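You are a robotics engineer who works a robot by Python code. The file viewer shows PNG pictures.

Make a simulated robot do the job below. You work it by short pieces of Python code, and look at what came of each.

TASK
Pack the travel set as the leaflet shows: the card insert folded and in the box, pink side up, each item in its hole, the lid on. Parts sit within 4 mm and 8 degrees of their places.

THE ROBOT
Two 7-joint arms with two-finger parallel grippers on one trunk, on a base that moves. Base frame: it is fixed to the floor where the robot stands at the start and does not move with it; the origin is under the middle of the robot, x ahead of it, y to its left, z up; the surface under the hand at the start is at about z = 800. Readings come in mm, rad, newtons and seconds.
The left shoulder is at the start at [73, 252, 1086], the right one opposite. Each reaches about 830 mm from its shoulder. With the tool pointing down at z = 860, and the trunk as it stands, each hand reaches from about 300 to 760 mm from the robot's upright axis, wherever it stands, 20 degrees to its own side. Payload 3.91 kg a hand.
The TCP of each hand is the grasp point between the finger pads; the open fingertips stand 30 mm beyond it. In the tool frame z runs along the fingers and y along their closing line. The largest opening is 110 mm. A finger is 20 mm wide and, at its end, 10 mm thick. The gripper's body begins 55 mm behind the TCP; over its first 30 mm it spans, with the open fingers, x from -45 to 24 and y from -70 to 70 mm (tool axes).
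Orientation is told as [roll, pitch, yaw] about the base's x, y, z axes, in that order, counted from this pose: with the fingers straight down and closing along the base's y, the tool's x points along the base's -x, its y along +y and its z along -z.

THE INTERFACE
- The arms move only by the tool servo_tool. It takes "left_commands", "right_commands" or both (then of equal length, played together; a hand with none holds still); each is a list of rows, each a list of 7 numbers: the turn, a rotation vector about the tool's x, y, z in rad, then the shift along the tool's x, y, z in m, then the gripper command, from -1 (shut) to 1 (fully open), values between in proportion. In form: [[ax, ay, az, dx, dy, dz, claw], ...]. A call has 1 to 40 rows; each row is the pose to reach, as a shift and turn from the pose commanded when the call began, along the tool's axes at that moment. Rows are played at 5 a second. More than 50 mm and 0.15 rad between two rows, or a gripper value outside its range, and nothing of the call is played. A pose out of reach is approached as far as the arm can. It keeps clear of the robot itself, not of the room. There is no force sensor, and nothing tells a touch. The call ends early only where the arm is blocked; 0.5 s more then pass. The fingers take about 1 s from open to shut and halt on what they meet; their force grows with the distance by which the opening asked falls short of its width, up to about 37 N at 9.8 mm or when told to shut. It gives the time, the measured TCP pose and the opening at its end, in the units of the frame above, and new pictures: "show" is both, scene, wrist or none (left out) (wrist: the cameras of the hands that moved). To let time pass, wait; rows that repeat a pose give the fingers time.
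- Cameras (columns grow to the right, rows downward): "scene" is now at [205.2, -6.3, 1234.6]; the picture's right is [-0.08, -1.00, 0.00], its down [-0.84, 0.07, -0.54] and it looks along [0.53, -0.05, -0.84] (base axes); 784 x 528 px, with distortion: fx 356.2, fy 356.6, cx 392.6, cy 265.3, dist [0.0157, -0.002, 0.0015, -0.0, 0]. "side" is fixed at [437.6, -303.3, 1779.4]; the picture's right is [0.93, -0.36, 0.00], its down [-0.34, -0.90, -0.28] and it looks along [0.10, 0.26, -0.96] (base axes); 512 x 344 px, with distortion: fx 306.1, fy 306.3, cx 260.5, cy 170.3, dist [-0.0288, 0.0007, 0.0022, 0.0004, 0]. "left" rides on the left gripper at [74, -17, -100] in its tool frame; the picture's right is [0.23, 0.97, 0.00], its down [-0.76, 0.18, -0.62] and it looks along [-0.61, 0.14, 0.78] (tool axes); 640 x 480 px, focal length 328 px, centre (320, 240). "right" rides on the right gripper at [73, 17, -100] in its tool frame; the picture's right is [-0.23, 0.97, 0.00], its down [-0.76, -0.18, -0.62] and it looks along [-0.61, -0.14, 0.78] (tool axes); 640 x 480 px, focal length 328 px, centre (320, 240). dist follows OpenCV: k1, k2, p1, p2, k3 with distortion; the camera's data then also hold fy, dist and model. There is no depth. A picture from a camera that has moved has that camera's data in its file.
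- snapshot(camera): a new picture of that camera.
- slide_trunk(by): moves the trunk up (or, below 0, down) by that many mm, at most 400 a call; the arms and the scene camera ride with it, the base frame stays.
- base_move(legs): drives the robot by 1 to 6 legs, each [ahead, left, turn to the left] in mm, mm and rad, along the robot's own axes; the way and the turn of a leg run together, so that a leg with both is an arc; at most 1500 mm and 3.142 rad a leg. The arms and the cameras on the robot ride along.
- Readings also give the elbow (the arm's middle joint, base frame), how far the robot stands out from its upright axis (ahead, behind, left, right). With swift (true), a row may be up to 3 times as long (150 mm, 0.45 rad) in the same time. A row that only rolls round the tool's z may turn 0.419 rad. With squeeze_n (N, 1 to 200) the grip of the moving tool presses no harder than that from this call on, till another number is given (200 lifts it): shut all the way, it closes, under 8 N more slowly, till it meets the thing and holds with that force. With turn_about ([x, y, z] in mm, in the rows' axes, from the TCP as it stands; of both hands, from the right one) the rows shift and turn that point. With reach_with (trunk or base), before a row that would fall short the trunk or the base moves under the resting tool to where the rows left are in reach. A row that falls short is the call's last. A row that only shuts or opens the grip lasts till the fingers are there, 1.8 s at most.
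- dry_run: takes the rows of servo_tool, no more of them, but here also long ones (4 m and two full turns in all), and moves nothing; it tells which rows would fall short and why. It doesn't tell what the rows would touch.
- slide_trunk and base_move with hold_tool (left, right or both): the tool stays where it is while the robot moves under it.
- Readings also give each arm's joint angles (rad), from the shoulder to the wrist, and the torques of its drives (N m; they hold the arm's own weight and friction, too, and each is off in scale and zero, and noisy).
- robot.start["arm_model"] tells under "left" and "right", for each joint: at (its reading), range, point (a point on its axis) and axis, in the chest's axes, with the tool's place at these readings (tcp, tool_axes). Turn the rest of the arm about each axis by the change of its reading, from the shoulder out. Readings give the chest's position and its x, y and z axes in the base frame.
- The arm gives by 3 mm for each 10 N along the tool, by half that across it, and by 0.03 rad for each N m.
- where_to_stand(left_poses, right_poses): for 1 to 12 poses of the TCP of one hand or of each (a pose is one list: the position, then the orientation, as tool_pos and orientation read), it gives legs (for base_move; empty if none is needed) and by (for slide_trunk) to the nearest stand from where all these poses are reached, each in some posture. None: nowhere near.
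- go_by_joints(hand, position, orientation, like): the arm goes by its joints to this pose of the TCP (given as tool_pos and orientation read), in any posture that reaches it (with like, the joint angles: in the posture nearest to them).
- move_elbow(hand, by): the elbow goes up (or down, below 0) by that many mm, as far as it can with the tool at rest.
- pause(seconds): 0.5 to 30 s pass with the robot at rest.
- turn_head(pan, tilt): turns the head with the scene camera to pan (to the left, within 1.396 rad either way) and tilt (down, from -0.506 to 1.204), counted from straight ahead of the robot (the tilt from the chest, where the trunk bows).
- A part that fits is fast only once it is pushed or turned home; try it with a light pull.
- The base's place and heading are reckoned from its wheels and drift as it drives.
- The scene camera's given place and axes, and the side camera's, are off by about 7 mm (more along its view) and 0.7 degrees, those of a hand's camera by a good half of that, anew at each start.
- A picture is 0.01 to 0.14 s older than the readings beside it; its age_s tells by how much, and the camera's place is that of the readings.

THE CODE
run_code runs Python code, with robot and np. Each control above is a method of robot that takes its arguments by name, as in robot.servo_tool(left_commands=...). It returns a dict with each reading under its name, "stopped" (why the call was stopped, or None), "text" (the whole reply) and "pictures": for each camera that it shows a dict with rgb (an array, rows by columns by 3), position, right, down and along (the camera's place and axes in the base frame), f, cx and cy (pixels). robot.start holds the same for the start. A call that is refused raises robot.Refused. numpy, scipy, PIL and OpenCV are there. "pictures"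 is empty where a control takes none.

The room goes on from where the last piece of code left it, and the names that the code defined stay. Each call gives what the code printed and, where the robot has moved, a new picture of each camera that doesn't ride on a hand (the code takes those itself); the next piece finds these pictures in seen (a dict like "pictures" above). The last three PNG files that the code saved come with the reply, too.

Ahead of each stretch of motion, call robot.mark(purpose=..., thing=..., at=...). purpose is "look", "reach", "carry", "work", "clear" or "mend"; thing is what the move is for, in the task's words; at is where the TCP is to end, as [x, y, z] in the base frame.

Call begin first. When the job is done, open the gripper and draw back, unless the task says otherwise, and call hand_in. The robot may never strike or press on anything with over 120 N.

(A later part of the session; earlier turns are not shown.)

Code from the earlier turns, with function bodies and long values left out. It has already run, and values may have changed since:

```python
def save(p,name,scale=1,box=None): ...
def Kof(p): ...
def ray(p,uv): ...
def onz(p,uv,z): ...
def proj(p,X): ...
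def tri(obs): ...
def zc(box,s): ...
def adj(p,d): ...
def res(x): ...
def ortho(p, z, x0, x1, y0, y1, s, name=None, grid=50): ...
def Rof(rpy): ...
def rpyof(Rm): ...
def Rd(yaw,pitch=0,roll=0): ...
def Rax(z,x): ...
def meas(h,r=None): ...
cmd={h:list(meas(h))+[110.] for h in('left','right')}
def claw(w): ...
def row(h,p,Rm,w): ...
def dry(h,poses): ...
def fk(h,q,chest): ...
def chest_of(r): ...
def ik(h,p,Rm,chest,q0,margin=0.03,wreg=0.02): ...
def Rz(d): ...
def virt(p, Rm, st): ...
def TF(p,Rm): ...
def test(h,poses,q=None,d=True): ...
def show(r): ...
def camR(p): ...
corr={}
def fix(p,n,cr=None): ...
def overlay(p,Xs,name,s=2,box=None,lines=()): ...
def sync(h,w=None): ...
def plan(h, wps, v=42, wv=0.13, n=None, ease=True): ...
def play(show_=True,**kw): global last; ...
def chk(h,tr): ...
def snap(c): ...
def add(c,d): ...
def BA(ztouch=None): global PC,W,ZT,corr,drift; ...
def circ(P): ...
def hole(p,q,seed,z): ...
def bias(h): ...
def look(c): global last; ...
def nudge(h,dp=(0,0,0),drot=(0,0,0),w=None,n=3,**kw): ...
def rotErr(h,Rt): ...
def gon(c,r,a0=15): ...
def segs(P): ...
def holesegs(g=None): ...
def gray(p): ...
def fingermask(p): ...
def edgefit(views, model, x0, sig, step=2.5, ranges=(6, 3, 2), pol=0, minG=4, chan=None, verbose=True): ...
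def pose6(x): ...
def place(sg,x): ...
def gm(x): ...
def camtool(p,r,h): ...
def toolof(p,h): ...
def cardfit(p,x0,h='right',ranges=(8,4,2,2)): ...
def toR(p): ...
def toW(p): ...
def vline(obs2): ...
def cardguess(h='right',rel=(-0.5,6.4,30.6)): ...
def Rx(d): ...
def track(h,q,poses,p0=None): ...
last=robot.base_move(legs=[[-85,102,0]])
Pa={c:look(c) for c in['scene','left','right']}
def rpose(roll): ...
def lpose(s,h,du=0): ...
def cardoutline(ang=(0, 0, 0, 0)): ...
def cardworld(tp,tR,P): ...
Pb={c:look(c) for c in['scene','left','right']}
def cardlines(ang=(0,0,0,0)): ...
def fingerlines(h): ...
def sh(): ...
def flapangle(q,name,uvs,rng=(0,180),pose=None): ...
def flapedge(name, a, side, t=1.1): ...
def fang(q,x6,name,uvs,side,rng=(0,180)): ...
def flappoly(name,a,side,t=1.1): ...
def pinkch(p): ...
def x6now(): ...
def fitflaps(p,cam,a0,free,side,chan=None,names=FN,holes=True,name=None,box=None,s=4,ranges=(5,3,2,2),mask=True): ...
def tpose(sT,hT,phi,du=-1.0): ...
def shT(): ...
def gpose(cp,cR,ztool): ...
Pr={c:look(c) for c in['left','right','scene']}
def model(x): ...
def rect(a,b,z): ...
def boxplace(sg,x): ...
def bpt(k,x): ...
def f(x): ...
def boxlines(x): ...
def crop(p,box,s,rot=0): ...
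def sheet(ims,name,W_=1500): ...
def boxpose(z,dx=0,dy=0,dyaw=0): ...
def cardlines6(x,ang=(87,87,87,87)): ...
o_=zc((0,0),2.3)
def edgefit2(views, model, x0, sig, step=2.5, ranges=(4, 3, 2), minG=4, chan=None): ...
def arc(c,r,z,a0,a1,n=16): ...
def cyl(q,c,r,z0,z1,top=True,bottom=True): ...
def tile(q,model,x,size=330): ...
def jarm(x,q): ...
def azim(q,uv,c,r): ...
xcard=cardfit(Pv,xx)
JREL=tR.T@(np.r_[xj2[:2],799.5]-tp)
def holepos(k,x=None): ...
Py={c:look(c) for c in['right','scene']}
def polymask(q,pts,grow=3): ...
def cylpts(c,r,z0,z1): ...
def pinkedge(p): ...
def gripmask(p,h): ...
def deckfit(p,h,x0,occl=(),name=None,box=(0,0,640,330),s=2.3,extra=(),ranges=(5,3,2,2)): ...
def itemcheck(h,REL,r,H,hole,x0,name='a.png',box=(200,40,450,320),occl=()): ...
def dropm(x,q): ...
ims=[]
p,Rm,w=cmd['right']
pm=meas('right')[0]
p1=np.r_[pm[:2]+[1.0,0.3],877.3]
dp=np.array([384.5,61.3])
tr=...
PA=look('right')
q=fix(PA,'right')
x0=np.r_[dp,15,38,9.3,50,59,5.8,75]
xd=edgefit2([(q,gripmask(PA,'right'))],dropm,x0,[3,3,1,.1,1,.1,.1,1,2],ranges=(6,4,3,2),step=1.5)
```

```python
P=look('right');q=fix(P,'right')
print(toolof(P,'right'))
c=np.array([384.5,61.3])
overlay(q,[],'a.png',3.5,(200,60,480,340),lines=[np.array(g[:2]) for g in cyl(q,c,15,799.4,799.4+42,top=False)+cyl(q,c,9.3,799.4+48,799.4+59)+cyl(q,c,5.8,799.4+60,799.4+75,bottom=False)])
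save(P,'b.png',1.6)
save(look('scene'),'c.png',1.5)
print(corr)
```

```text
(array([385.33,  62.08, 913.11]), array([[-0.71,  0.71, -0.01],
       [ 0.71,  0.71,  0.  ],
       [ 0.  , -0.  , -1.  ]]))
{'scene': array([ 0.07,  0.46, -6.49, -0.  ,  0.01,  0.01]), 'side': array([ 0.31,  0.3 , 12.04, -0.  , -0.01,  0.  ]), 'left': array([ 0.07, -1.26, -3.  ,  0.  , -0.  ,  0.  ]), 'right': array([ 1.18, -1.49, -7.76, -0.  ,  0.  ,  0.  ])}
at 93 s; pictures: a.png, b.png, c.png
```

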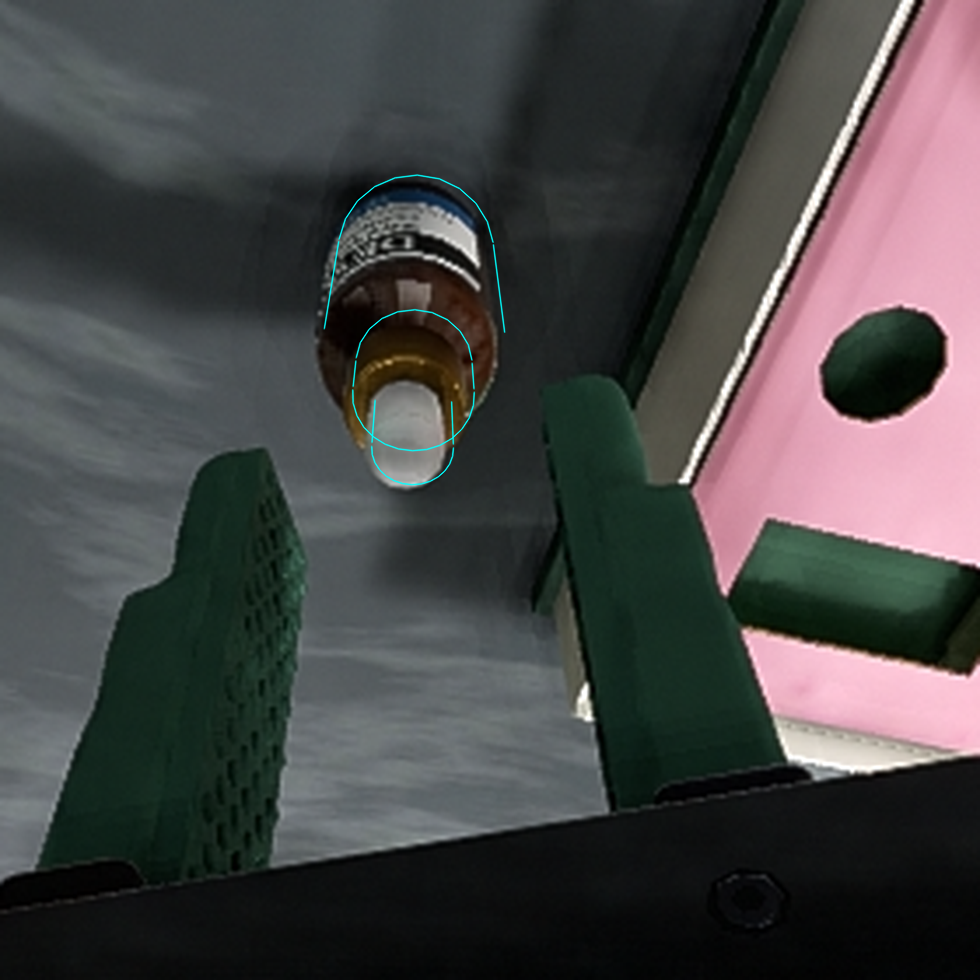

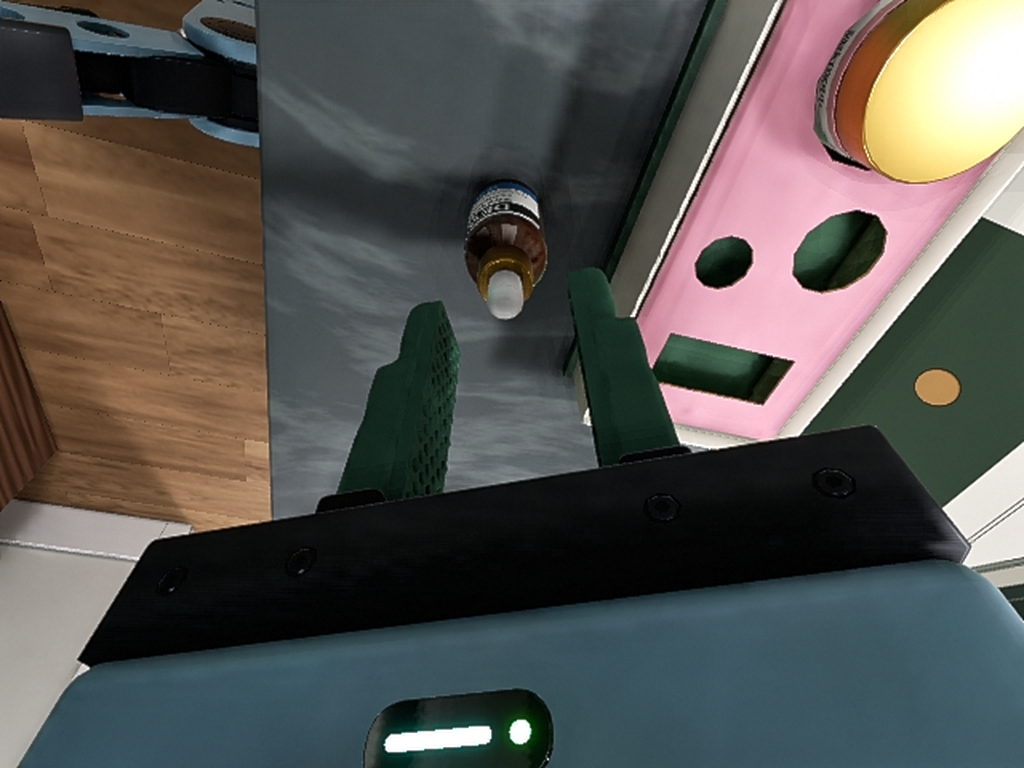

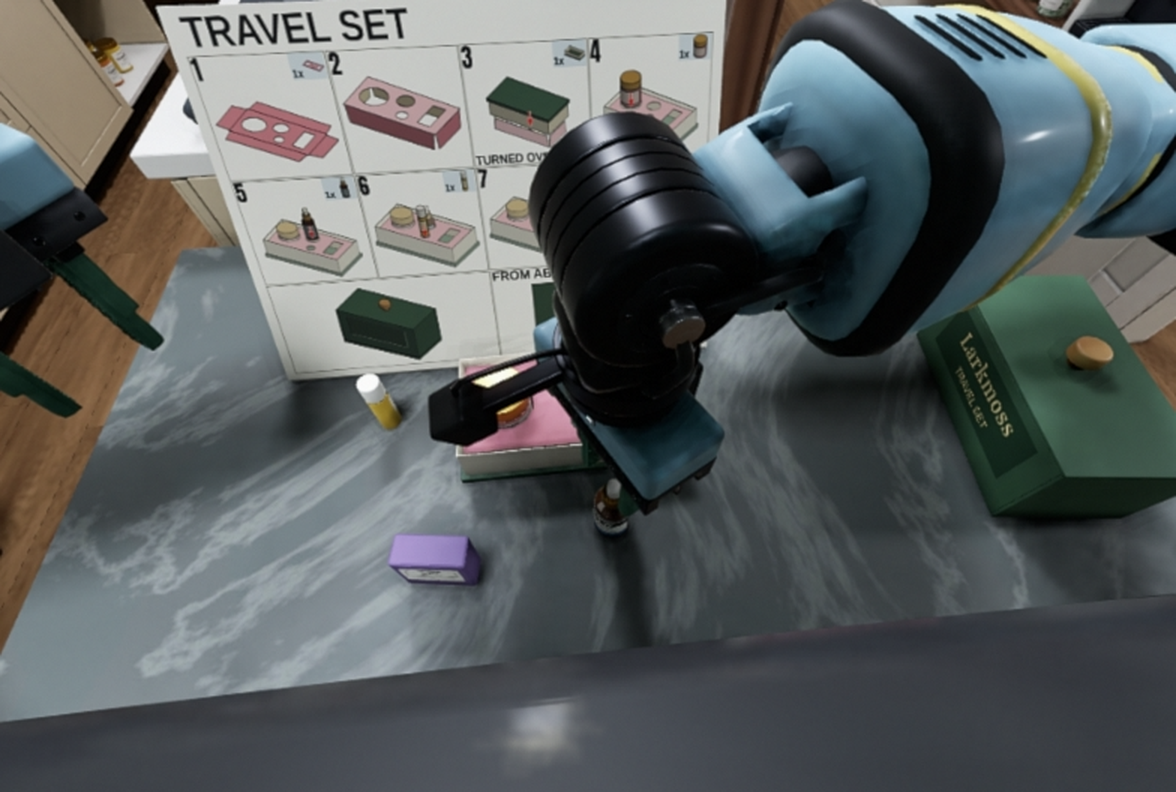

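```python
def dm2(x,q):
    c=x[:2];z0=799.4
    return cyl(q,c,x[2],z0+12,z0+40,top=False,bottom=False)+cyl(q,c,x[3],z0+50,z0+61,top=False,bottom=False)+cyl(q,c,x[4],z0+63,z0+x[5],bottom=False)
xd=edgefit2([(q,gripmask(P,'right'))],dm2,[384,60.5,15,9.3,5.8,75],[2,2,.5,.5,.5,.7],ranges=(3,2,2));print(xd)
c=xd[:2]
overlay(q,[],'a.png',7,(270,90,370,220),lines=[np.array(g[:2]) for g in dm2(xd,q)+cyl(q,c,xd[2],799.4,800)+cyl(q,c,xd[3],799.4+50,799.4+61)])
tp,tR=toolof(P,'right');print(tR.T@(np.r_[c,850]-tp))
```

```text
n 42 med px 0.17
[383.93  60.13  14.69   9.37   5.63  74.97]
[-0.69 -2.2  63.11]
at 93 s; pictures: a.png
```

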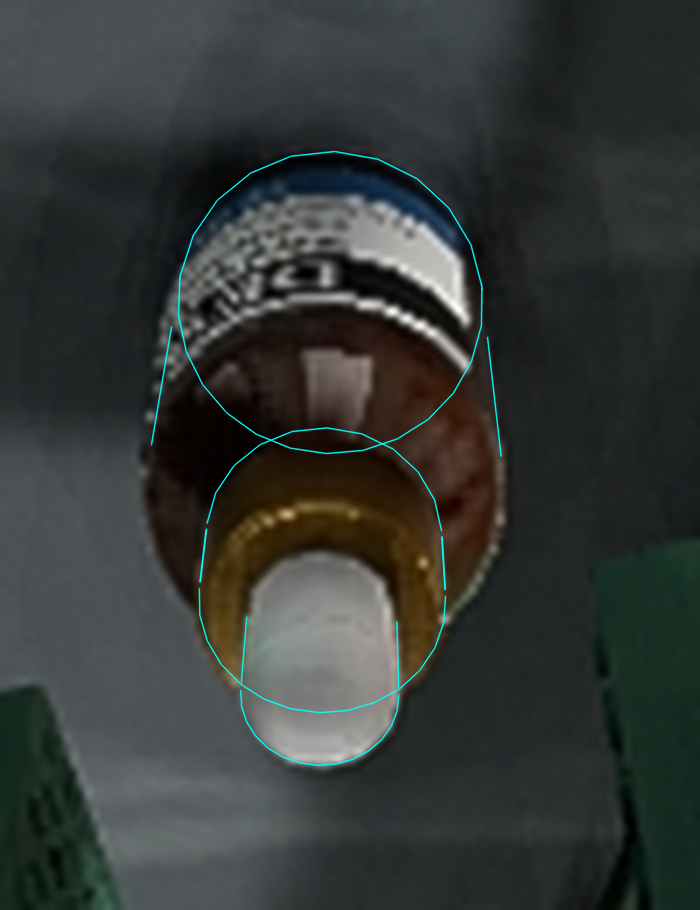

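```python
g=np.array([384.0,60.4,879.6])
robot.mark(purpose='reach',thing='dropper bottle',at=g.tolist())
tr=plan('right',[(g+[0,0,14],None,32),(g,None,28)],v=14)
tr+= [(g,cmd['right'][1],0)]
play(right=tr,squeeze_n=20)
PG=look('right');q=fix(PG,'right');tp,tR=toolof(PG,'right');print(tp)
save(PG,'a.png',4,(220,100,460,320))
```

```text
right N 6 t 95.2 [383.3  59.9 880.8] [ -0.11   0.17 -44.98] w 18.4 err [-0.7 -0.5  1.2] [0.04 0.2  0.02] q [ 2.09  0.38 -1.62  2.17 -1.6   1.53 -0.27]
[384.59  60.46 879.66]
at 95 s; pictures: scene, side, a.png
```

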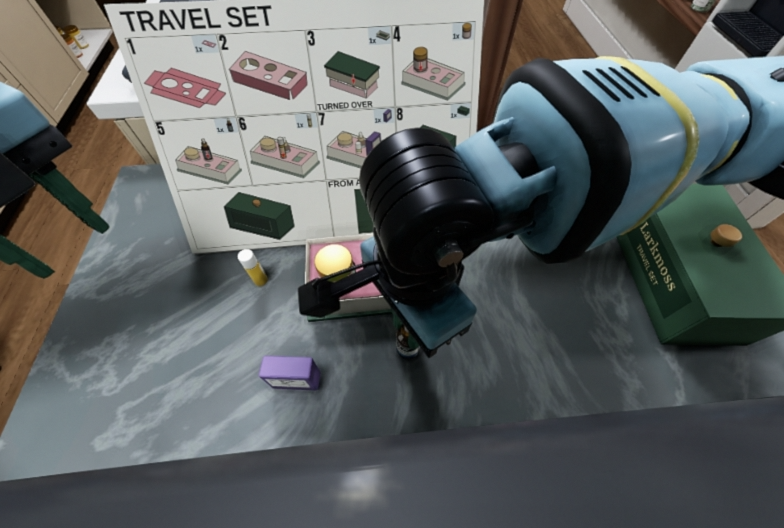

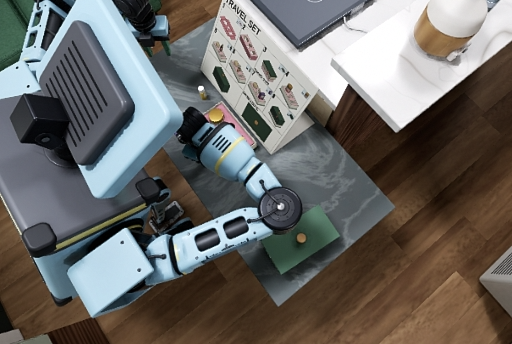

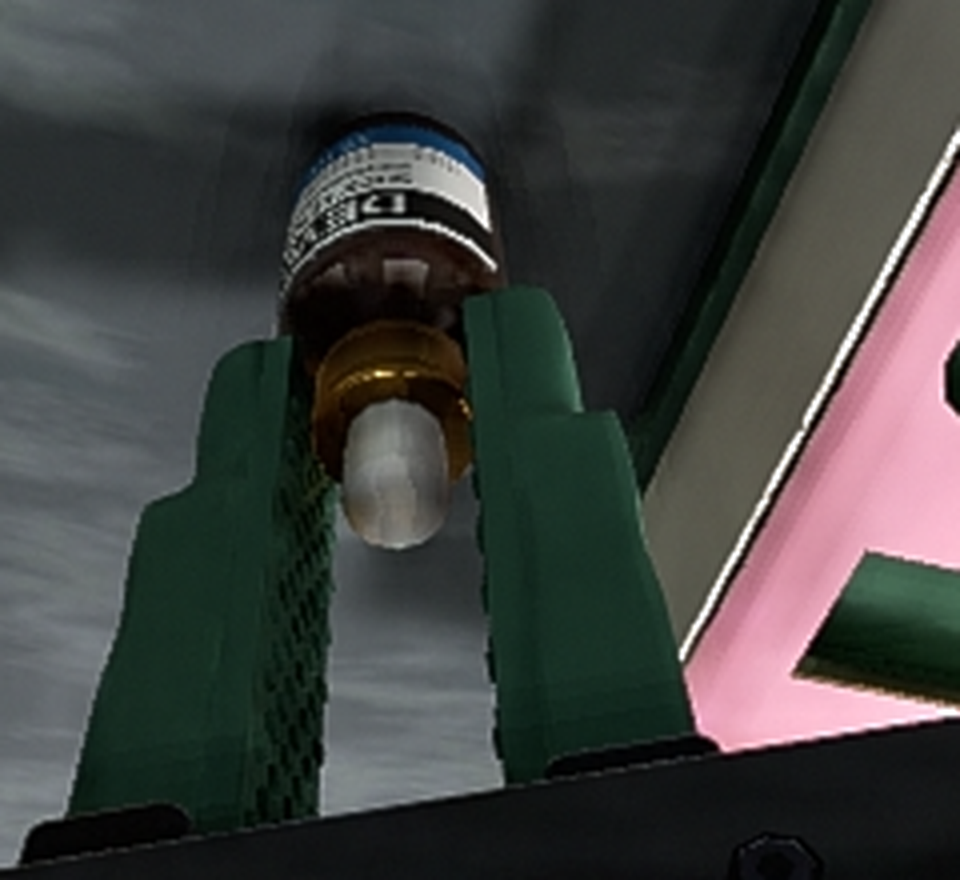

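```python
print(last['right_tool_pos'],last['right_width'])
def dm3(x,q):
    c=x[:2];z0=799.4
    return cyl(q,c,x[2],z0+8,z0+38,top=False,bottom=False)+cyl(q,c,x[4],z0+63,z0+x[5],bottom=False)
xg=edgefit2([(q,None)],dm3,[384,60.2,14.7,9.3,5.65,75],[2,2,.3,.5,.3,.3],ranges=(3,2,2));print(xg)
c=xg[:2]
overlay(q,[],'a.png',7,(270,110,370,250),lines=[np.array(g[:2]) for g in dm3(xg,q)+cyl(q,c,xg[2],799.4,800)+cyl(q,c,9.3,799.4+50,799.4+61)])
RELd=tR.T@(np.r_[c,799.4]-tp);print(RELd)
Rp=Rd(17-25)
hp=holepos('mid');print(hp)
hov=hp+[0,0,6]-Rp@RELd;print(hov)
trd=plan('right',[(g+[0,0,35],None,0),(g+[8,5,58],Rd(17-57),0),(hov+[-10,-5,13],Rd(17-28),0),(hov,Rp,0)],v=30)
chk('right',trd);print(len(trd))
for t in trd: print(t[0],(t[0]+t[1]@RELd))
```

```text
[383.3, 59.9, 880.8] 18.4
n 37 med px 0.32
[383.76  60.92  13.5    9.3    5.57  74.98]
[ 0.64 -0.22 80.26]
[488.29 124.61 837.91]
[488.95 124.74 924.17]
every row is in reach
9
[384.    60.4  886.76] [383.39  60.69 806.5 ]
[384.    60.4  907.53] [383.39  60.69 827.26]
[390.07  64.19 936.26] [389.44  64.44 856.  ]
[404.75  73.58 937.59] [404.1   73.76 857.33]
[425.9   87.3  937.55] [425.23  87.4  857.29]
[449.61 102.4  937.45] [448.93 102.41 857.18]
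[471.77 115.76 937.27] [471.1  115.69 857.01]
[485.05 122.86 930.91] [484.39 122.74 850.64]
[488.95 124.74 924.17] [488.29 124.61 843.91]
at 95 s; pictures: scene, side, a.png
```

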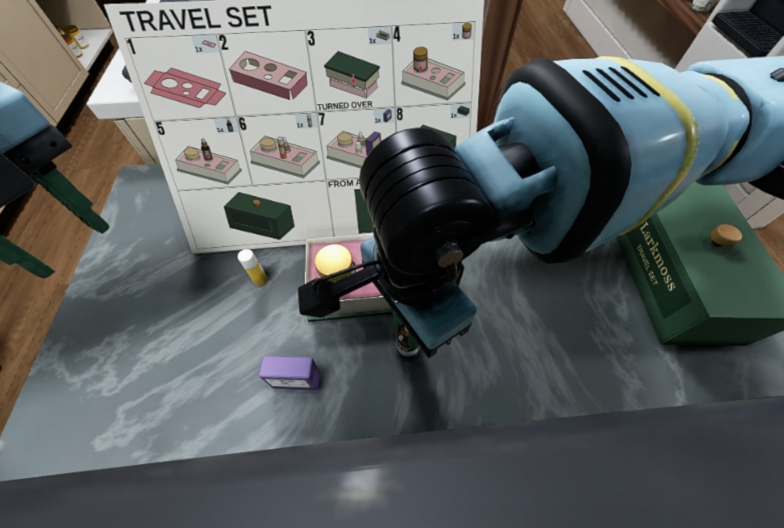

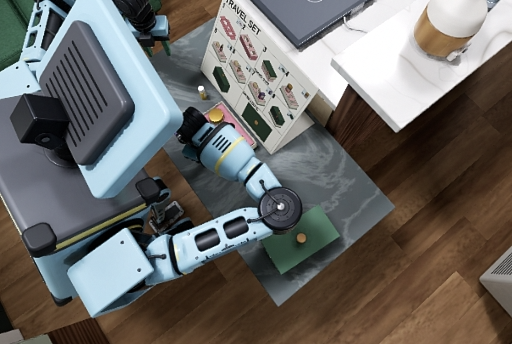

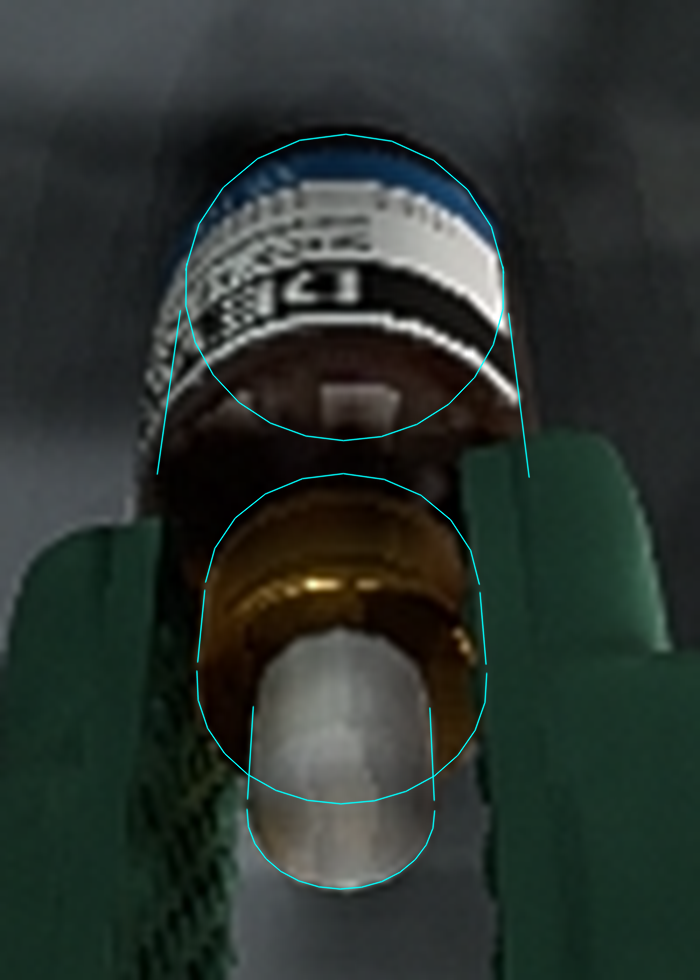

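```python
robot.mark(purpose='carry',thing='dropper bottle',at=(hov-[0,0,35]).tolist())
play(right=trd+[trd[-1]])
jarp=holepos('big')
d,xc,PH=itemcheck('right',RELd,14.9,42,'mid',xcard,'a.png',(220,60,440,300),occl=[cylpts(jarp,24.5,838,863)])
print(toolof(PH,'right')[0],last['right_tool_pos'])
save(PH,'b.png',1.6)
```

```text
right N 10 t 97.5 [488.9 124.3 924. ] [-0.34 -0.11 -7.79] w 18.3 err [-0.05 -0.44 -0.17] [-0.36 -0.07  0.21] q [ 2.14  0.26 -1.53  1.7  -1.53  1.62 -1.28]
n 271 med px 0.14
card [473.62 118.18 837.35  -0.11   0.44  17.17] hole-item [ 0.27  1.34 -5.98] [-0.08  1.39  5.97]
[489.13 123.79 923.46] [488.9, 124.3, 924.0]
at 98 s; pictures: scene, side, a.png, b.png
```

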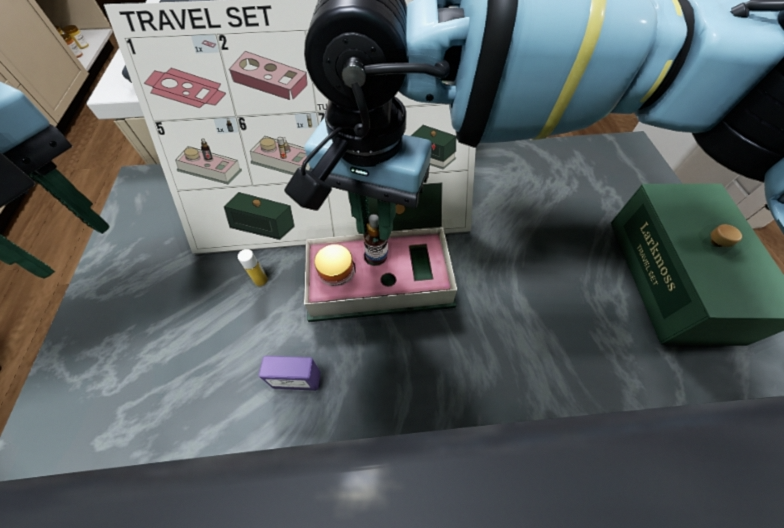

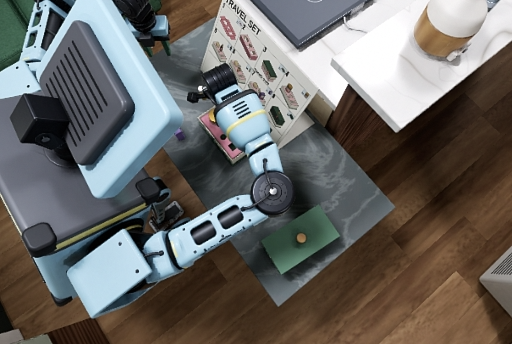

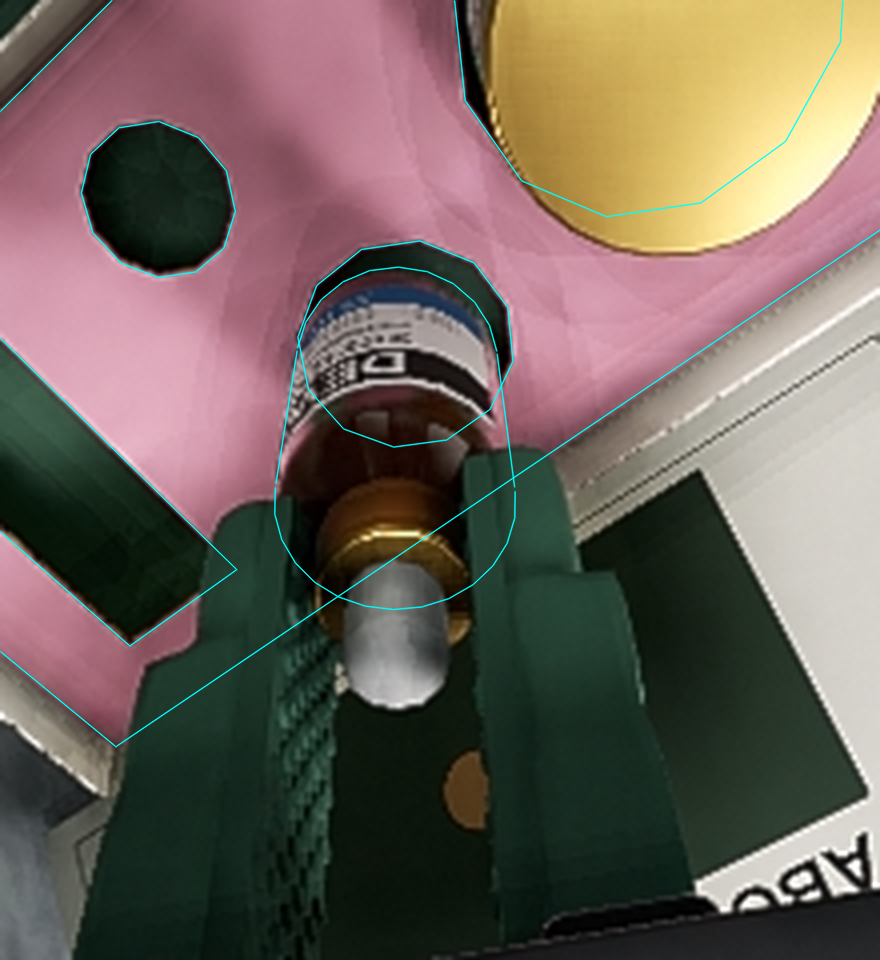

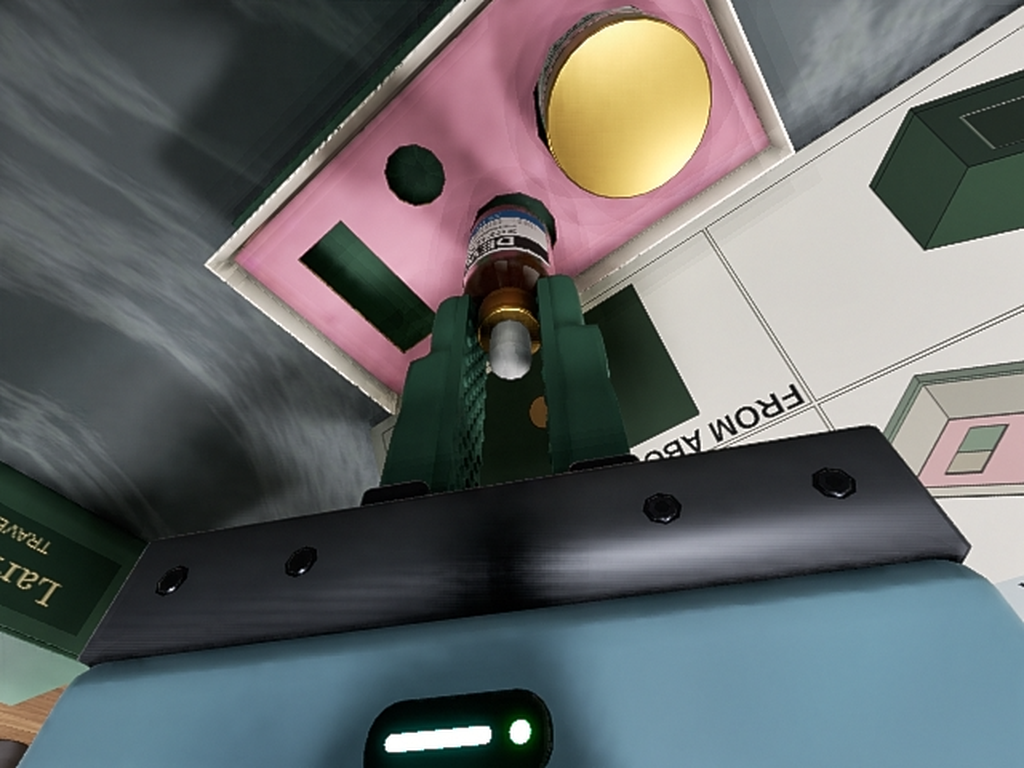

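```python
p0=cmd['right'][0].copy();dd=np.r_[d[:2],0]
play(right=plan('right',[(p0+dd+[0,0,-3],None,0),(p0+dd+[0,0,-12],None,0)],n=5))
d,xc,PH2=itemcheck('right',RELd,14.9,42,'mid',xc,'a.png',(220,60,440,300),occl=[cylpts(jarp,24.5,838,863)])
print(toolof(PH2,'right')[0],cmd['right'][0])
```

```text
right N 5 t 98.7 [489.  126.1 912.5] [-0.34  0.06 -7.85] w 18.3 err [-0.22  0.02  0.33] [-0.33  0.1   0.15] q [ 2.12  0.26 -1.54  1.7  -1.55  1.6  -1.27]
n 266 med px 0.18
card [472.88 118.71 838.58  -0.15   0.38  17.16] hole-item [ 0.49 -0.92  5.25] [-0.6  -0.86 -5.25]
[488.23 126.47 913.47] [489.22 126.08 912.17]
at 99 s; pictures: scene, side, a.png
```

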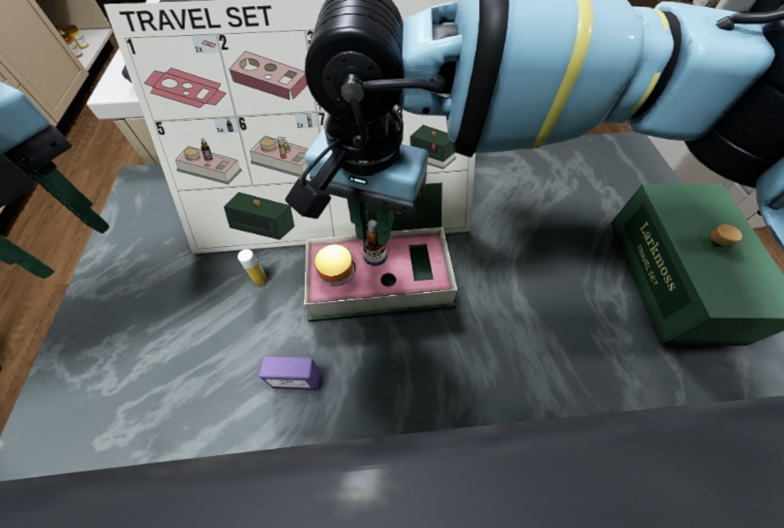

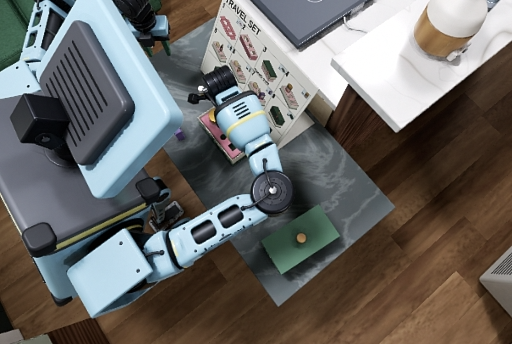

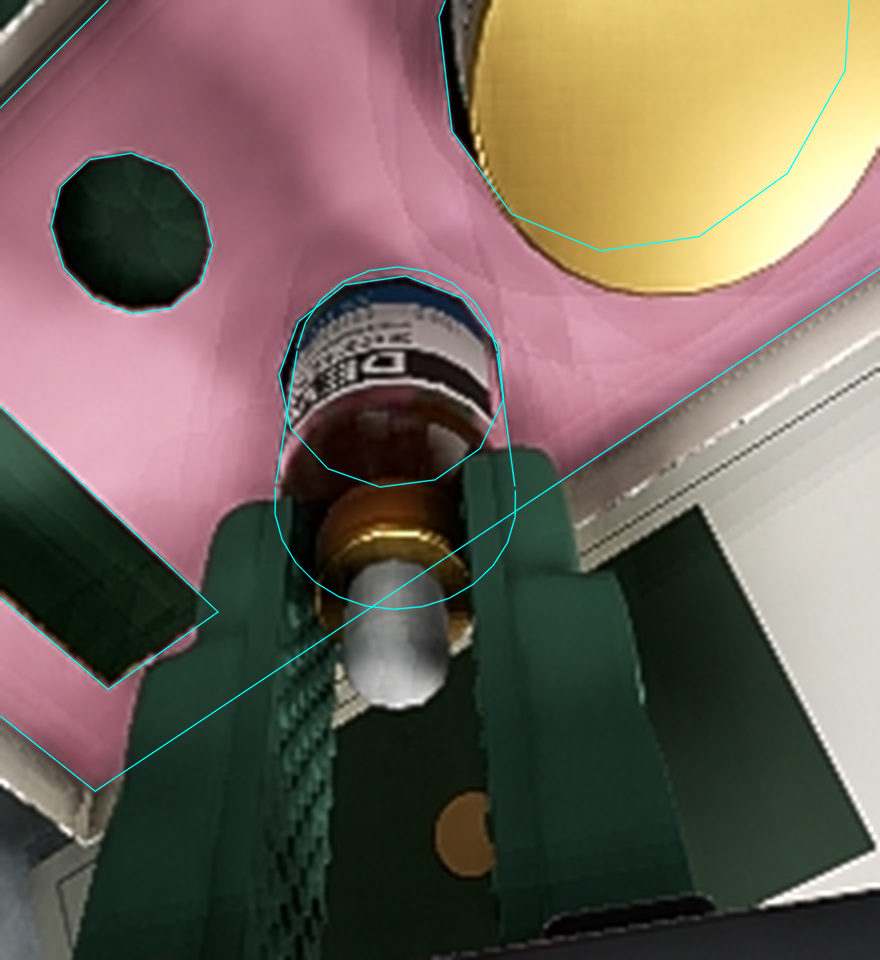

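```python
p0=cmd['right'][0].copy();dd=np.r_[d[:2]*.7,0];pe=p0+dd;pe[2]=887.3
play(right=plan('right',[(p0+dd+[0,0,-6],None,0),(pe,None,0)],n=6))
d,xc,PH3=itemcheck('right',RELd,14.9,42,'mid',xc,'a.png',(200,80,460,340),occl=[cylpts(jarp,24.5,838,863)])
print(toolof(PH3,'right')[0],cmd['right'][0])
```

```text
right N 6 t 100.0 [488.  124.9 889.3] [-0.23  0.06 -7.85] w 18.3 err [-1.56 -0.53  2.  ] [-0.22  0.09  0.15] q [ 2.09  0.26 -1.57  1.7  -1.59  1.57 -1.27]
n 274 med px 0.17
card [472.73 117.03 837.48  -0.19   0.3   17.28] hole-item [ 0.3  -0.01 29.29] [ -0.25  -0.1  -29.29]
[488.3  124.01 888.36] [489.56 125.43 887.3 ]
at 100 s; pictures: scene, side, a.png
```

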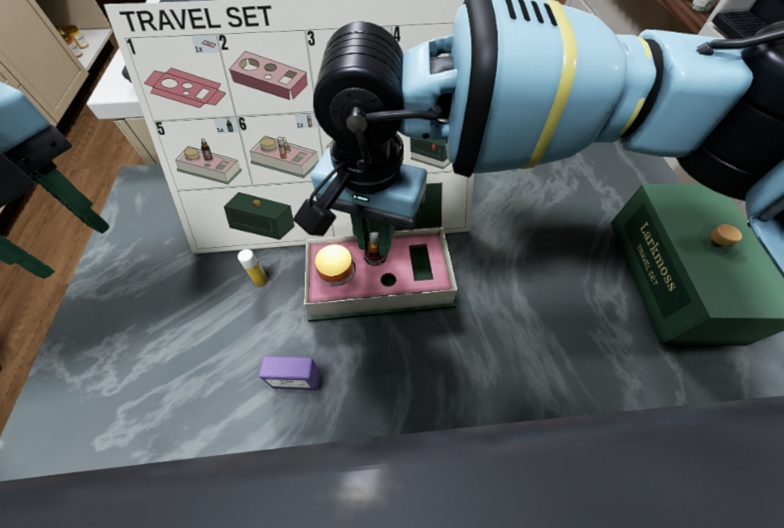

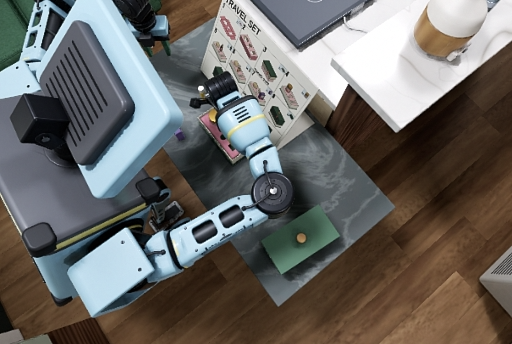

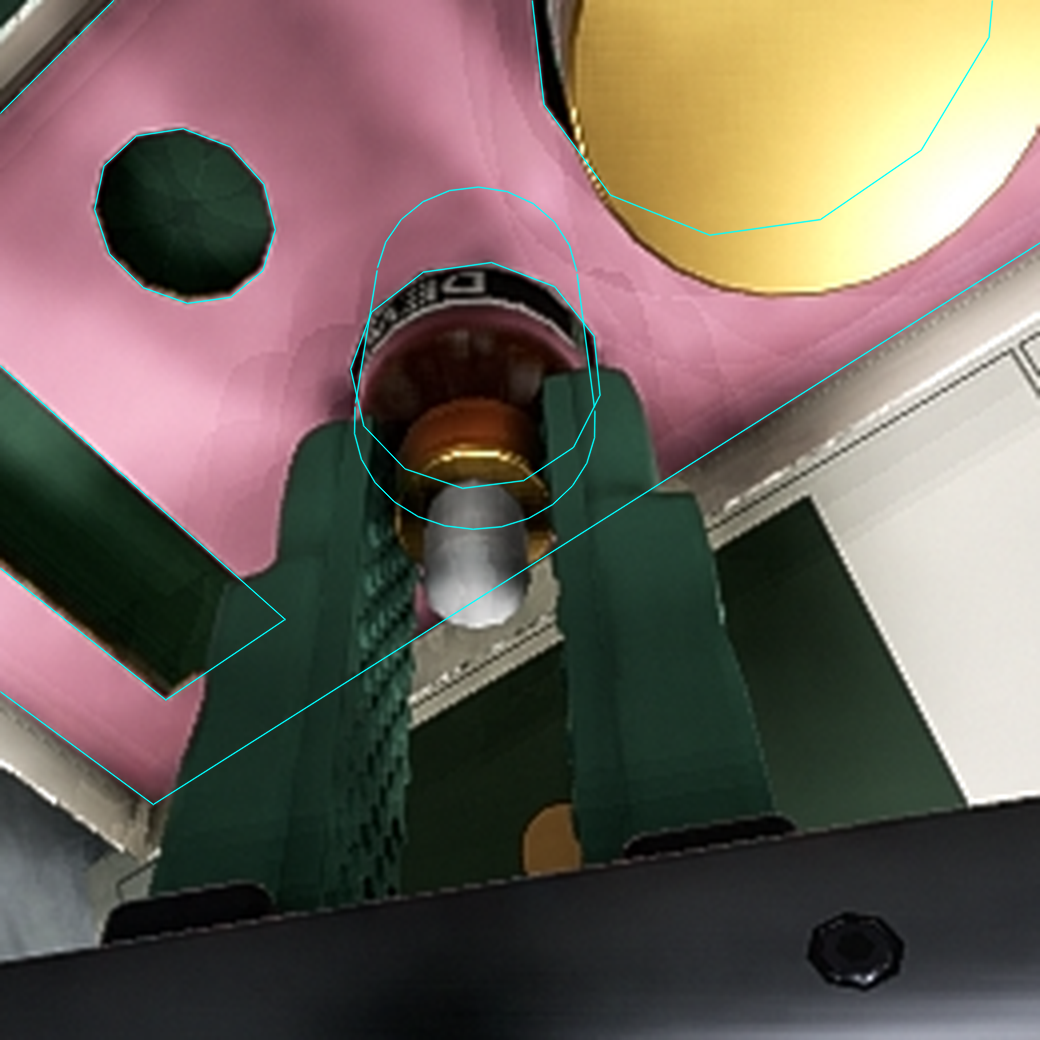

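```python
xcard=np.array([473.1,117.8,837.8,-0.1,0.4,17.2])
p0=cmd['right'][0].copy()
kn=np.array([559.2,-288.7,902.7])
wait=np.r_[kn[:2],975]
Rl=Rd(17-96)
tr=[(p0+[-.6,-.5,1.2],Rp,27)]*2
old=cmd['right'];cmd['right']=list(tr[-1])
tr+=plan('right',[(p0+[-.6,-.5,30],None,28),(p0+[-4,-12,62],Rd(17-28),32),(np.r_[p0[:2]+[20,-150],985],Rd(17-52),42),(wait,Rl,46)],v=40)
cmd['right']=old
chk('right',tr);print(len(tr))
for t in tr: print(t[0],toR(t[0]),round(t[2],1))
```

```text
every row is in reach
16
[488.96 124.93 888.5 ] [470.63  -9.9  888.5 ] 27
[488.96 124.93 888.5 ] [470.63  -9.9  888.5 ] 27
[488.96 124.93 898.62] [470.63  -9.9  898.62] 27.3
[488.14 123.24 928.84] [469.35 -11.28 928.84] 29.3
[486.13 104.24 956.31] [461.88 -28.86 956.31] 33.1
[491.29  70.53 970.6 ] [456.95 -62.6  970.6 ] 35.9
[499.5   27.65 980.41] [ 452.27 -106.02  980.41] 38.6
[507.92 -15.62 984.84] [ 447.67 -149.85  984.84] 41.4
[514.93 -54.3  984.99] [ 443.07 -188.9   984.99] 42.5
[521.98 -92.89 984.82] [ 438.52 -227.86  984.82] 43.0
[ 529.16 -131.66  984.31] [ 434.05 -267.03  984.31] 43.6
[ 536.46 -170.61  983.27] [ 429.64 -306.41  983.27] 44.2
[ 543.89 -209.75  981.5 ] [ 425.31 -346.02  981.5 ] 44.8
[ 551.47 -249.11  978.81] [ 421.05 -385.88  978.81] 45.4
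[ 557.25 -278.78  976.07] [ 417.9  -415.94  976.07] 45.9
[ 559.2 -288.7  975. ] [ 416.87 -425.99  975.  ] 46.0
at 100 s; pictures: scene, side
```

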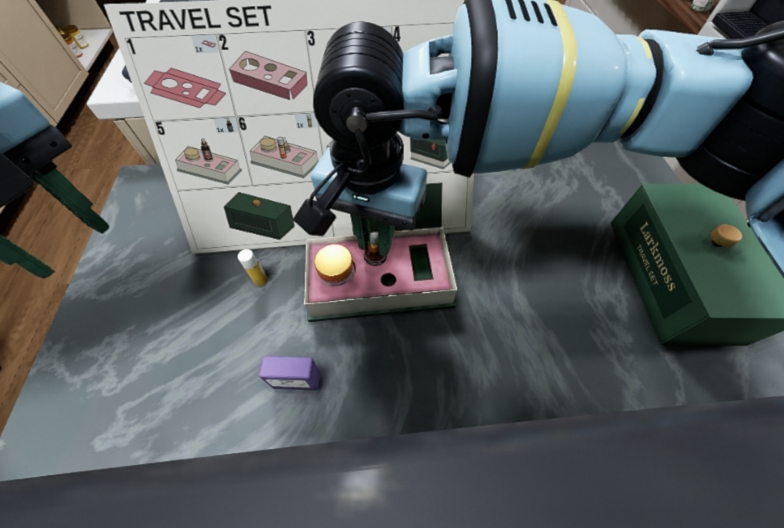

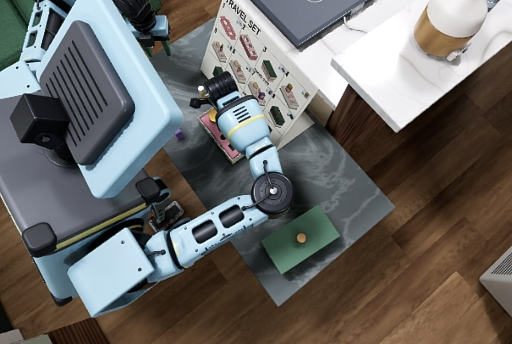

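```python
robot.mark(purpose='clear',thing='dropper bottle',at=wait.tolist())
play(right=tr)
PL0=look('right');save(PL0,'a.png',1.6)
S=look('scene');save(S,'b.png',4,(220,200,480,410))
```

```text
right N 16 t 103.6 [ 560.  -289.4  972.9] [  0.11  -0.11 -78.9 ] w 46.3 err [ 0.8 -0.7 -2.1] [-0.09 -0.13  0.1 ] q [ 2.16  1.4  -1.4   2.   -1.47  1.77 -0.86]
at 104 s; pictures: scene, side, a.png, b.png
```

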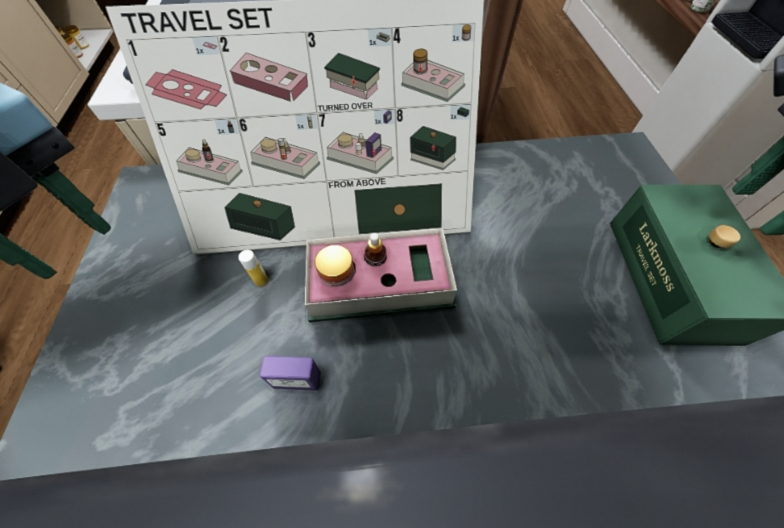

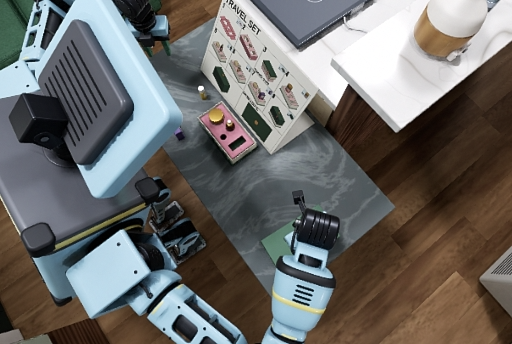

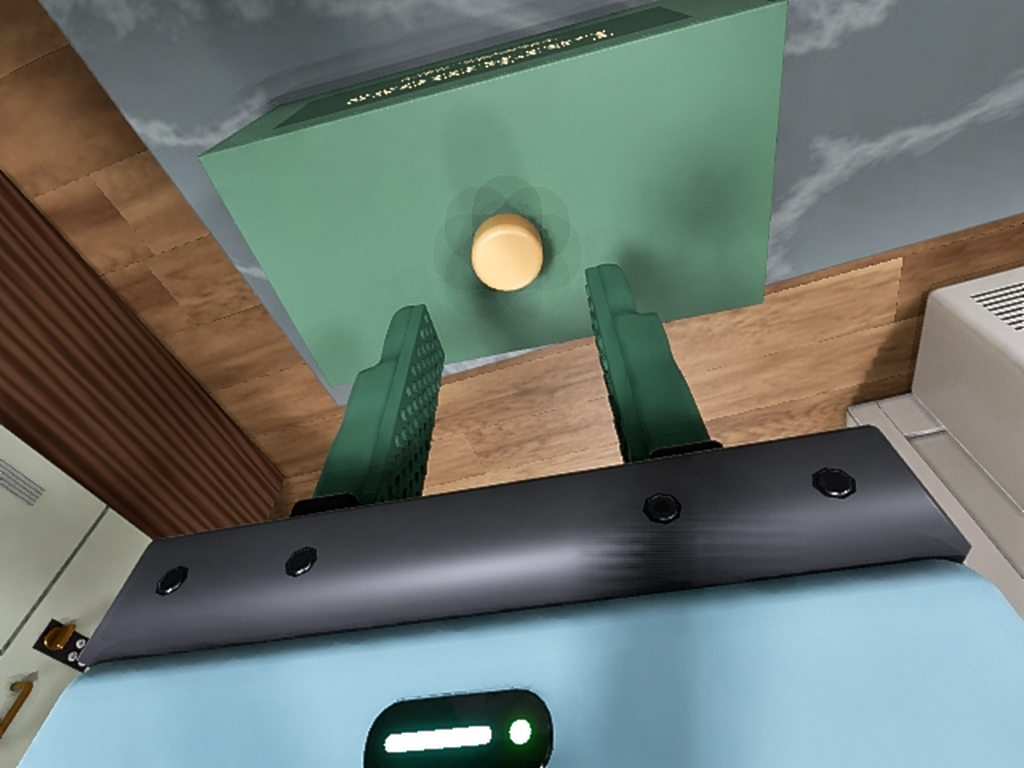

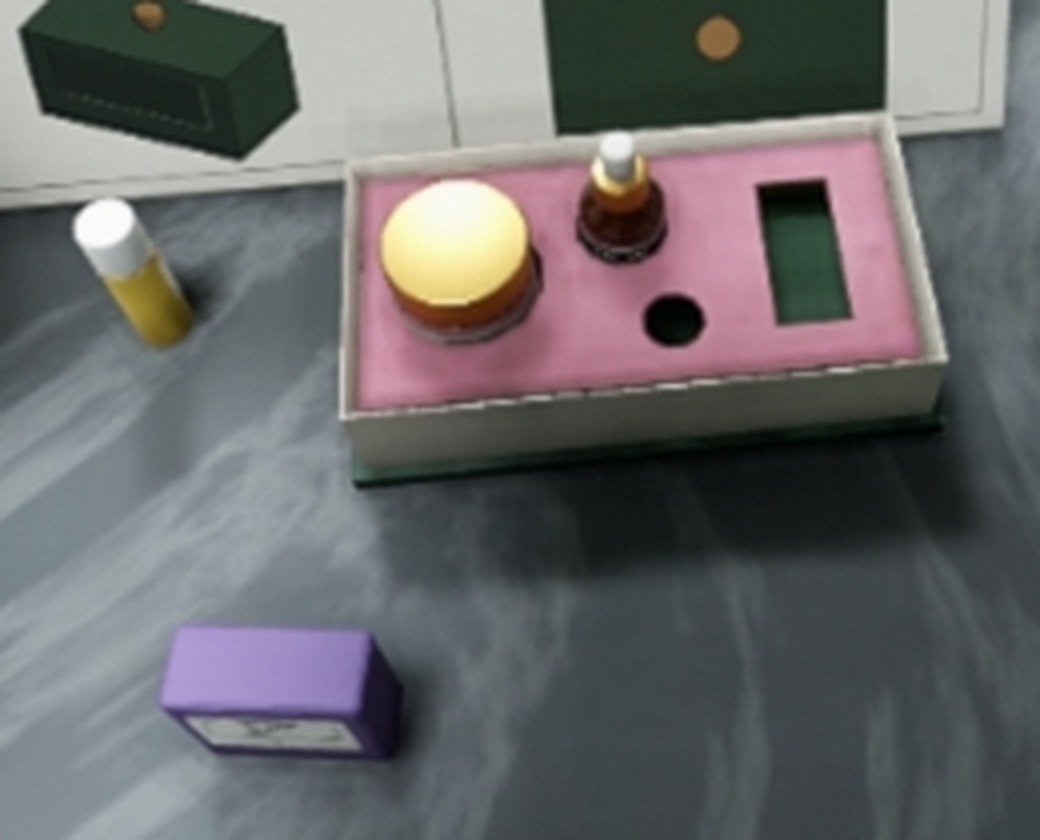

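```python
qs=fix(S,'scene')
def tubem(x,q): return cyl(q,x[:2],x[2],799.4,799.4+x[3]-18,top=False)+cyl(q,x[:2],x[4],799.4+x[3]-17,799.4+x[3],bottom=False)
xt=edgefit2([(qs,None)],tubem,[441,283,9.3,62,9.5],[4,4,.5,1,.5],ranges=(3,2,2));print(xt,toR(np.r_[xt[:2],0]))
overlay(qs,[],'a.png',6,(220,215,400,330),lines=[np.array(g[:2]) for g in tubem(xt,qs)+place(holesegs(),xcard)])
Rt=Rd(17-180)
ht=np.r_[xt[:2],905]
trt=plan('left',[(ht+Rz(17)@[-18,30,35],Rd(17-168),40),(ht,Rt,38)],v=40)
chk('left',trt);print(len(trt))
PLw=look('left');save(PLw,'b.png',1.6)
print(last['left_joint angles']);print([ (j['range']) for j in robot.start['arm_model']['left']['joints']] if 'joints' in robot.start['arm_model']['left'] else robot.start['arm_model']['left'])
```

```text
n 69 med px 0.12
[438.77 282.25   9.59  64.47   9.49] [468.63 155.22   0.  ]
every row is in reach
10
[2.063, 1.023, -1.187, 2.133, 1.745, -1.88, -1.04]
{'at': [2.50036, 0.79622, -1.27357, 2.27539, 2.17032, -1.80415, 1.59506], 'range': [[-1.15192, 2.96706], [-0.40143, 2.56563], [-2.56563, 2.56563], [0.03491, 2.51327], [-2.86234, 2.86234], [-2.00713, 2.00713], [-3.00197, 3.00197]], 'point': [[20.0, 182.0, 0.0], [20.0, 252.0, 0.0], [61.8, 323.4, 56.0], [164.5, 469.8, 208.2], [163.8, 377.5, 253.5], [134.9, 174.4, 292.7], [163.0, 174.3, 245.5]], 'axis': [[0.0, -1.0, 0.0], [-0.8013, 0.0, 0.5982], [-0.4184, -0.7147, -0.5605], [0.8914, -0.2049, -0.4042], [0.1384, 0.9724, -0.1877], [-0.8593, 0.0237, -0.5109], [-0.5111, 0.0007, 0.8595]], 'slides': [False, False, False, False, False, False, False], 'tcp': [232.0, 174.2, 129.4], 'tool_axes': [[-0.8595, -0.0006, -0.5111], [-0.0002, 1.0, -0.001], [0.5111, -0.0007, -0.8595]]}
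at 104 s; pictures: scene, side, a.png, b.png
```

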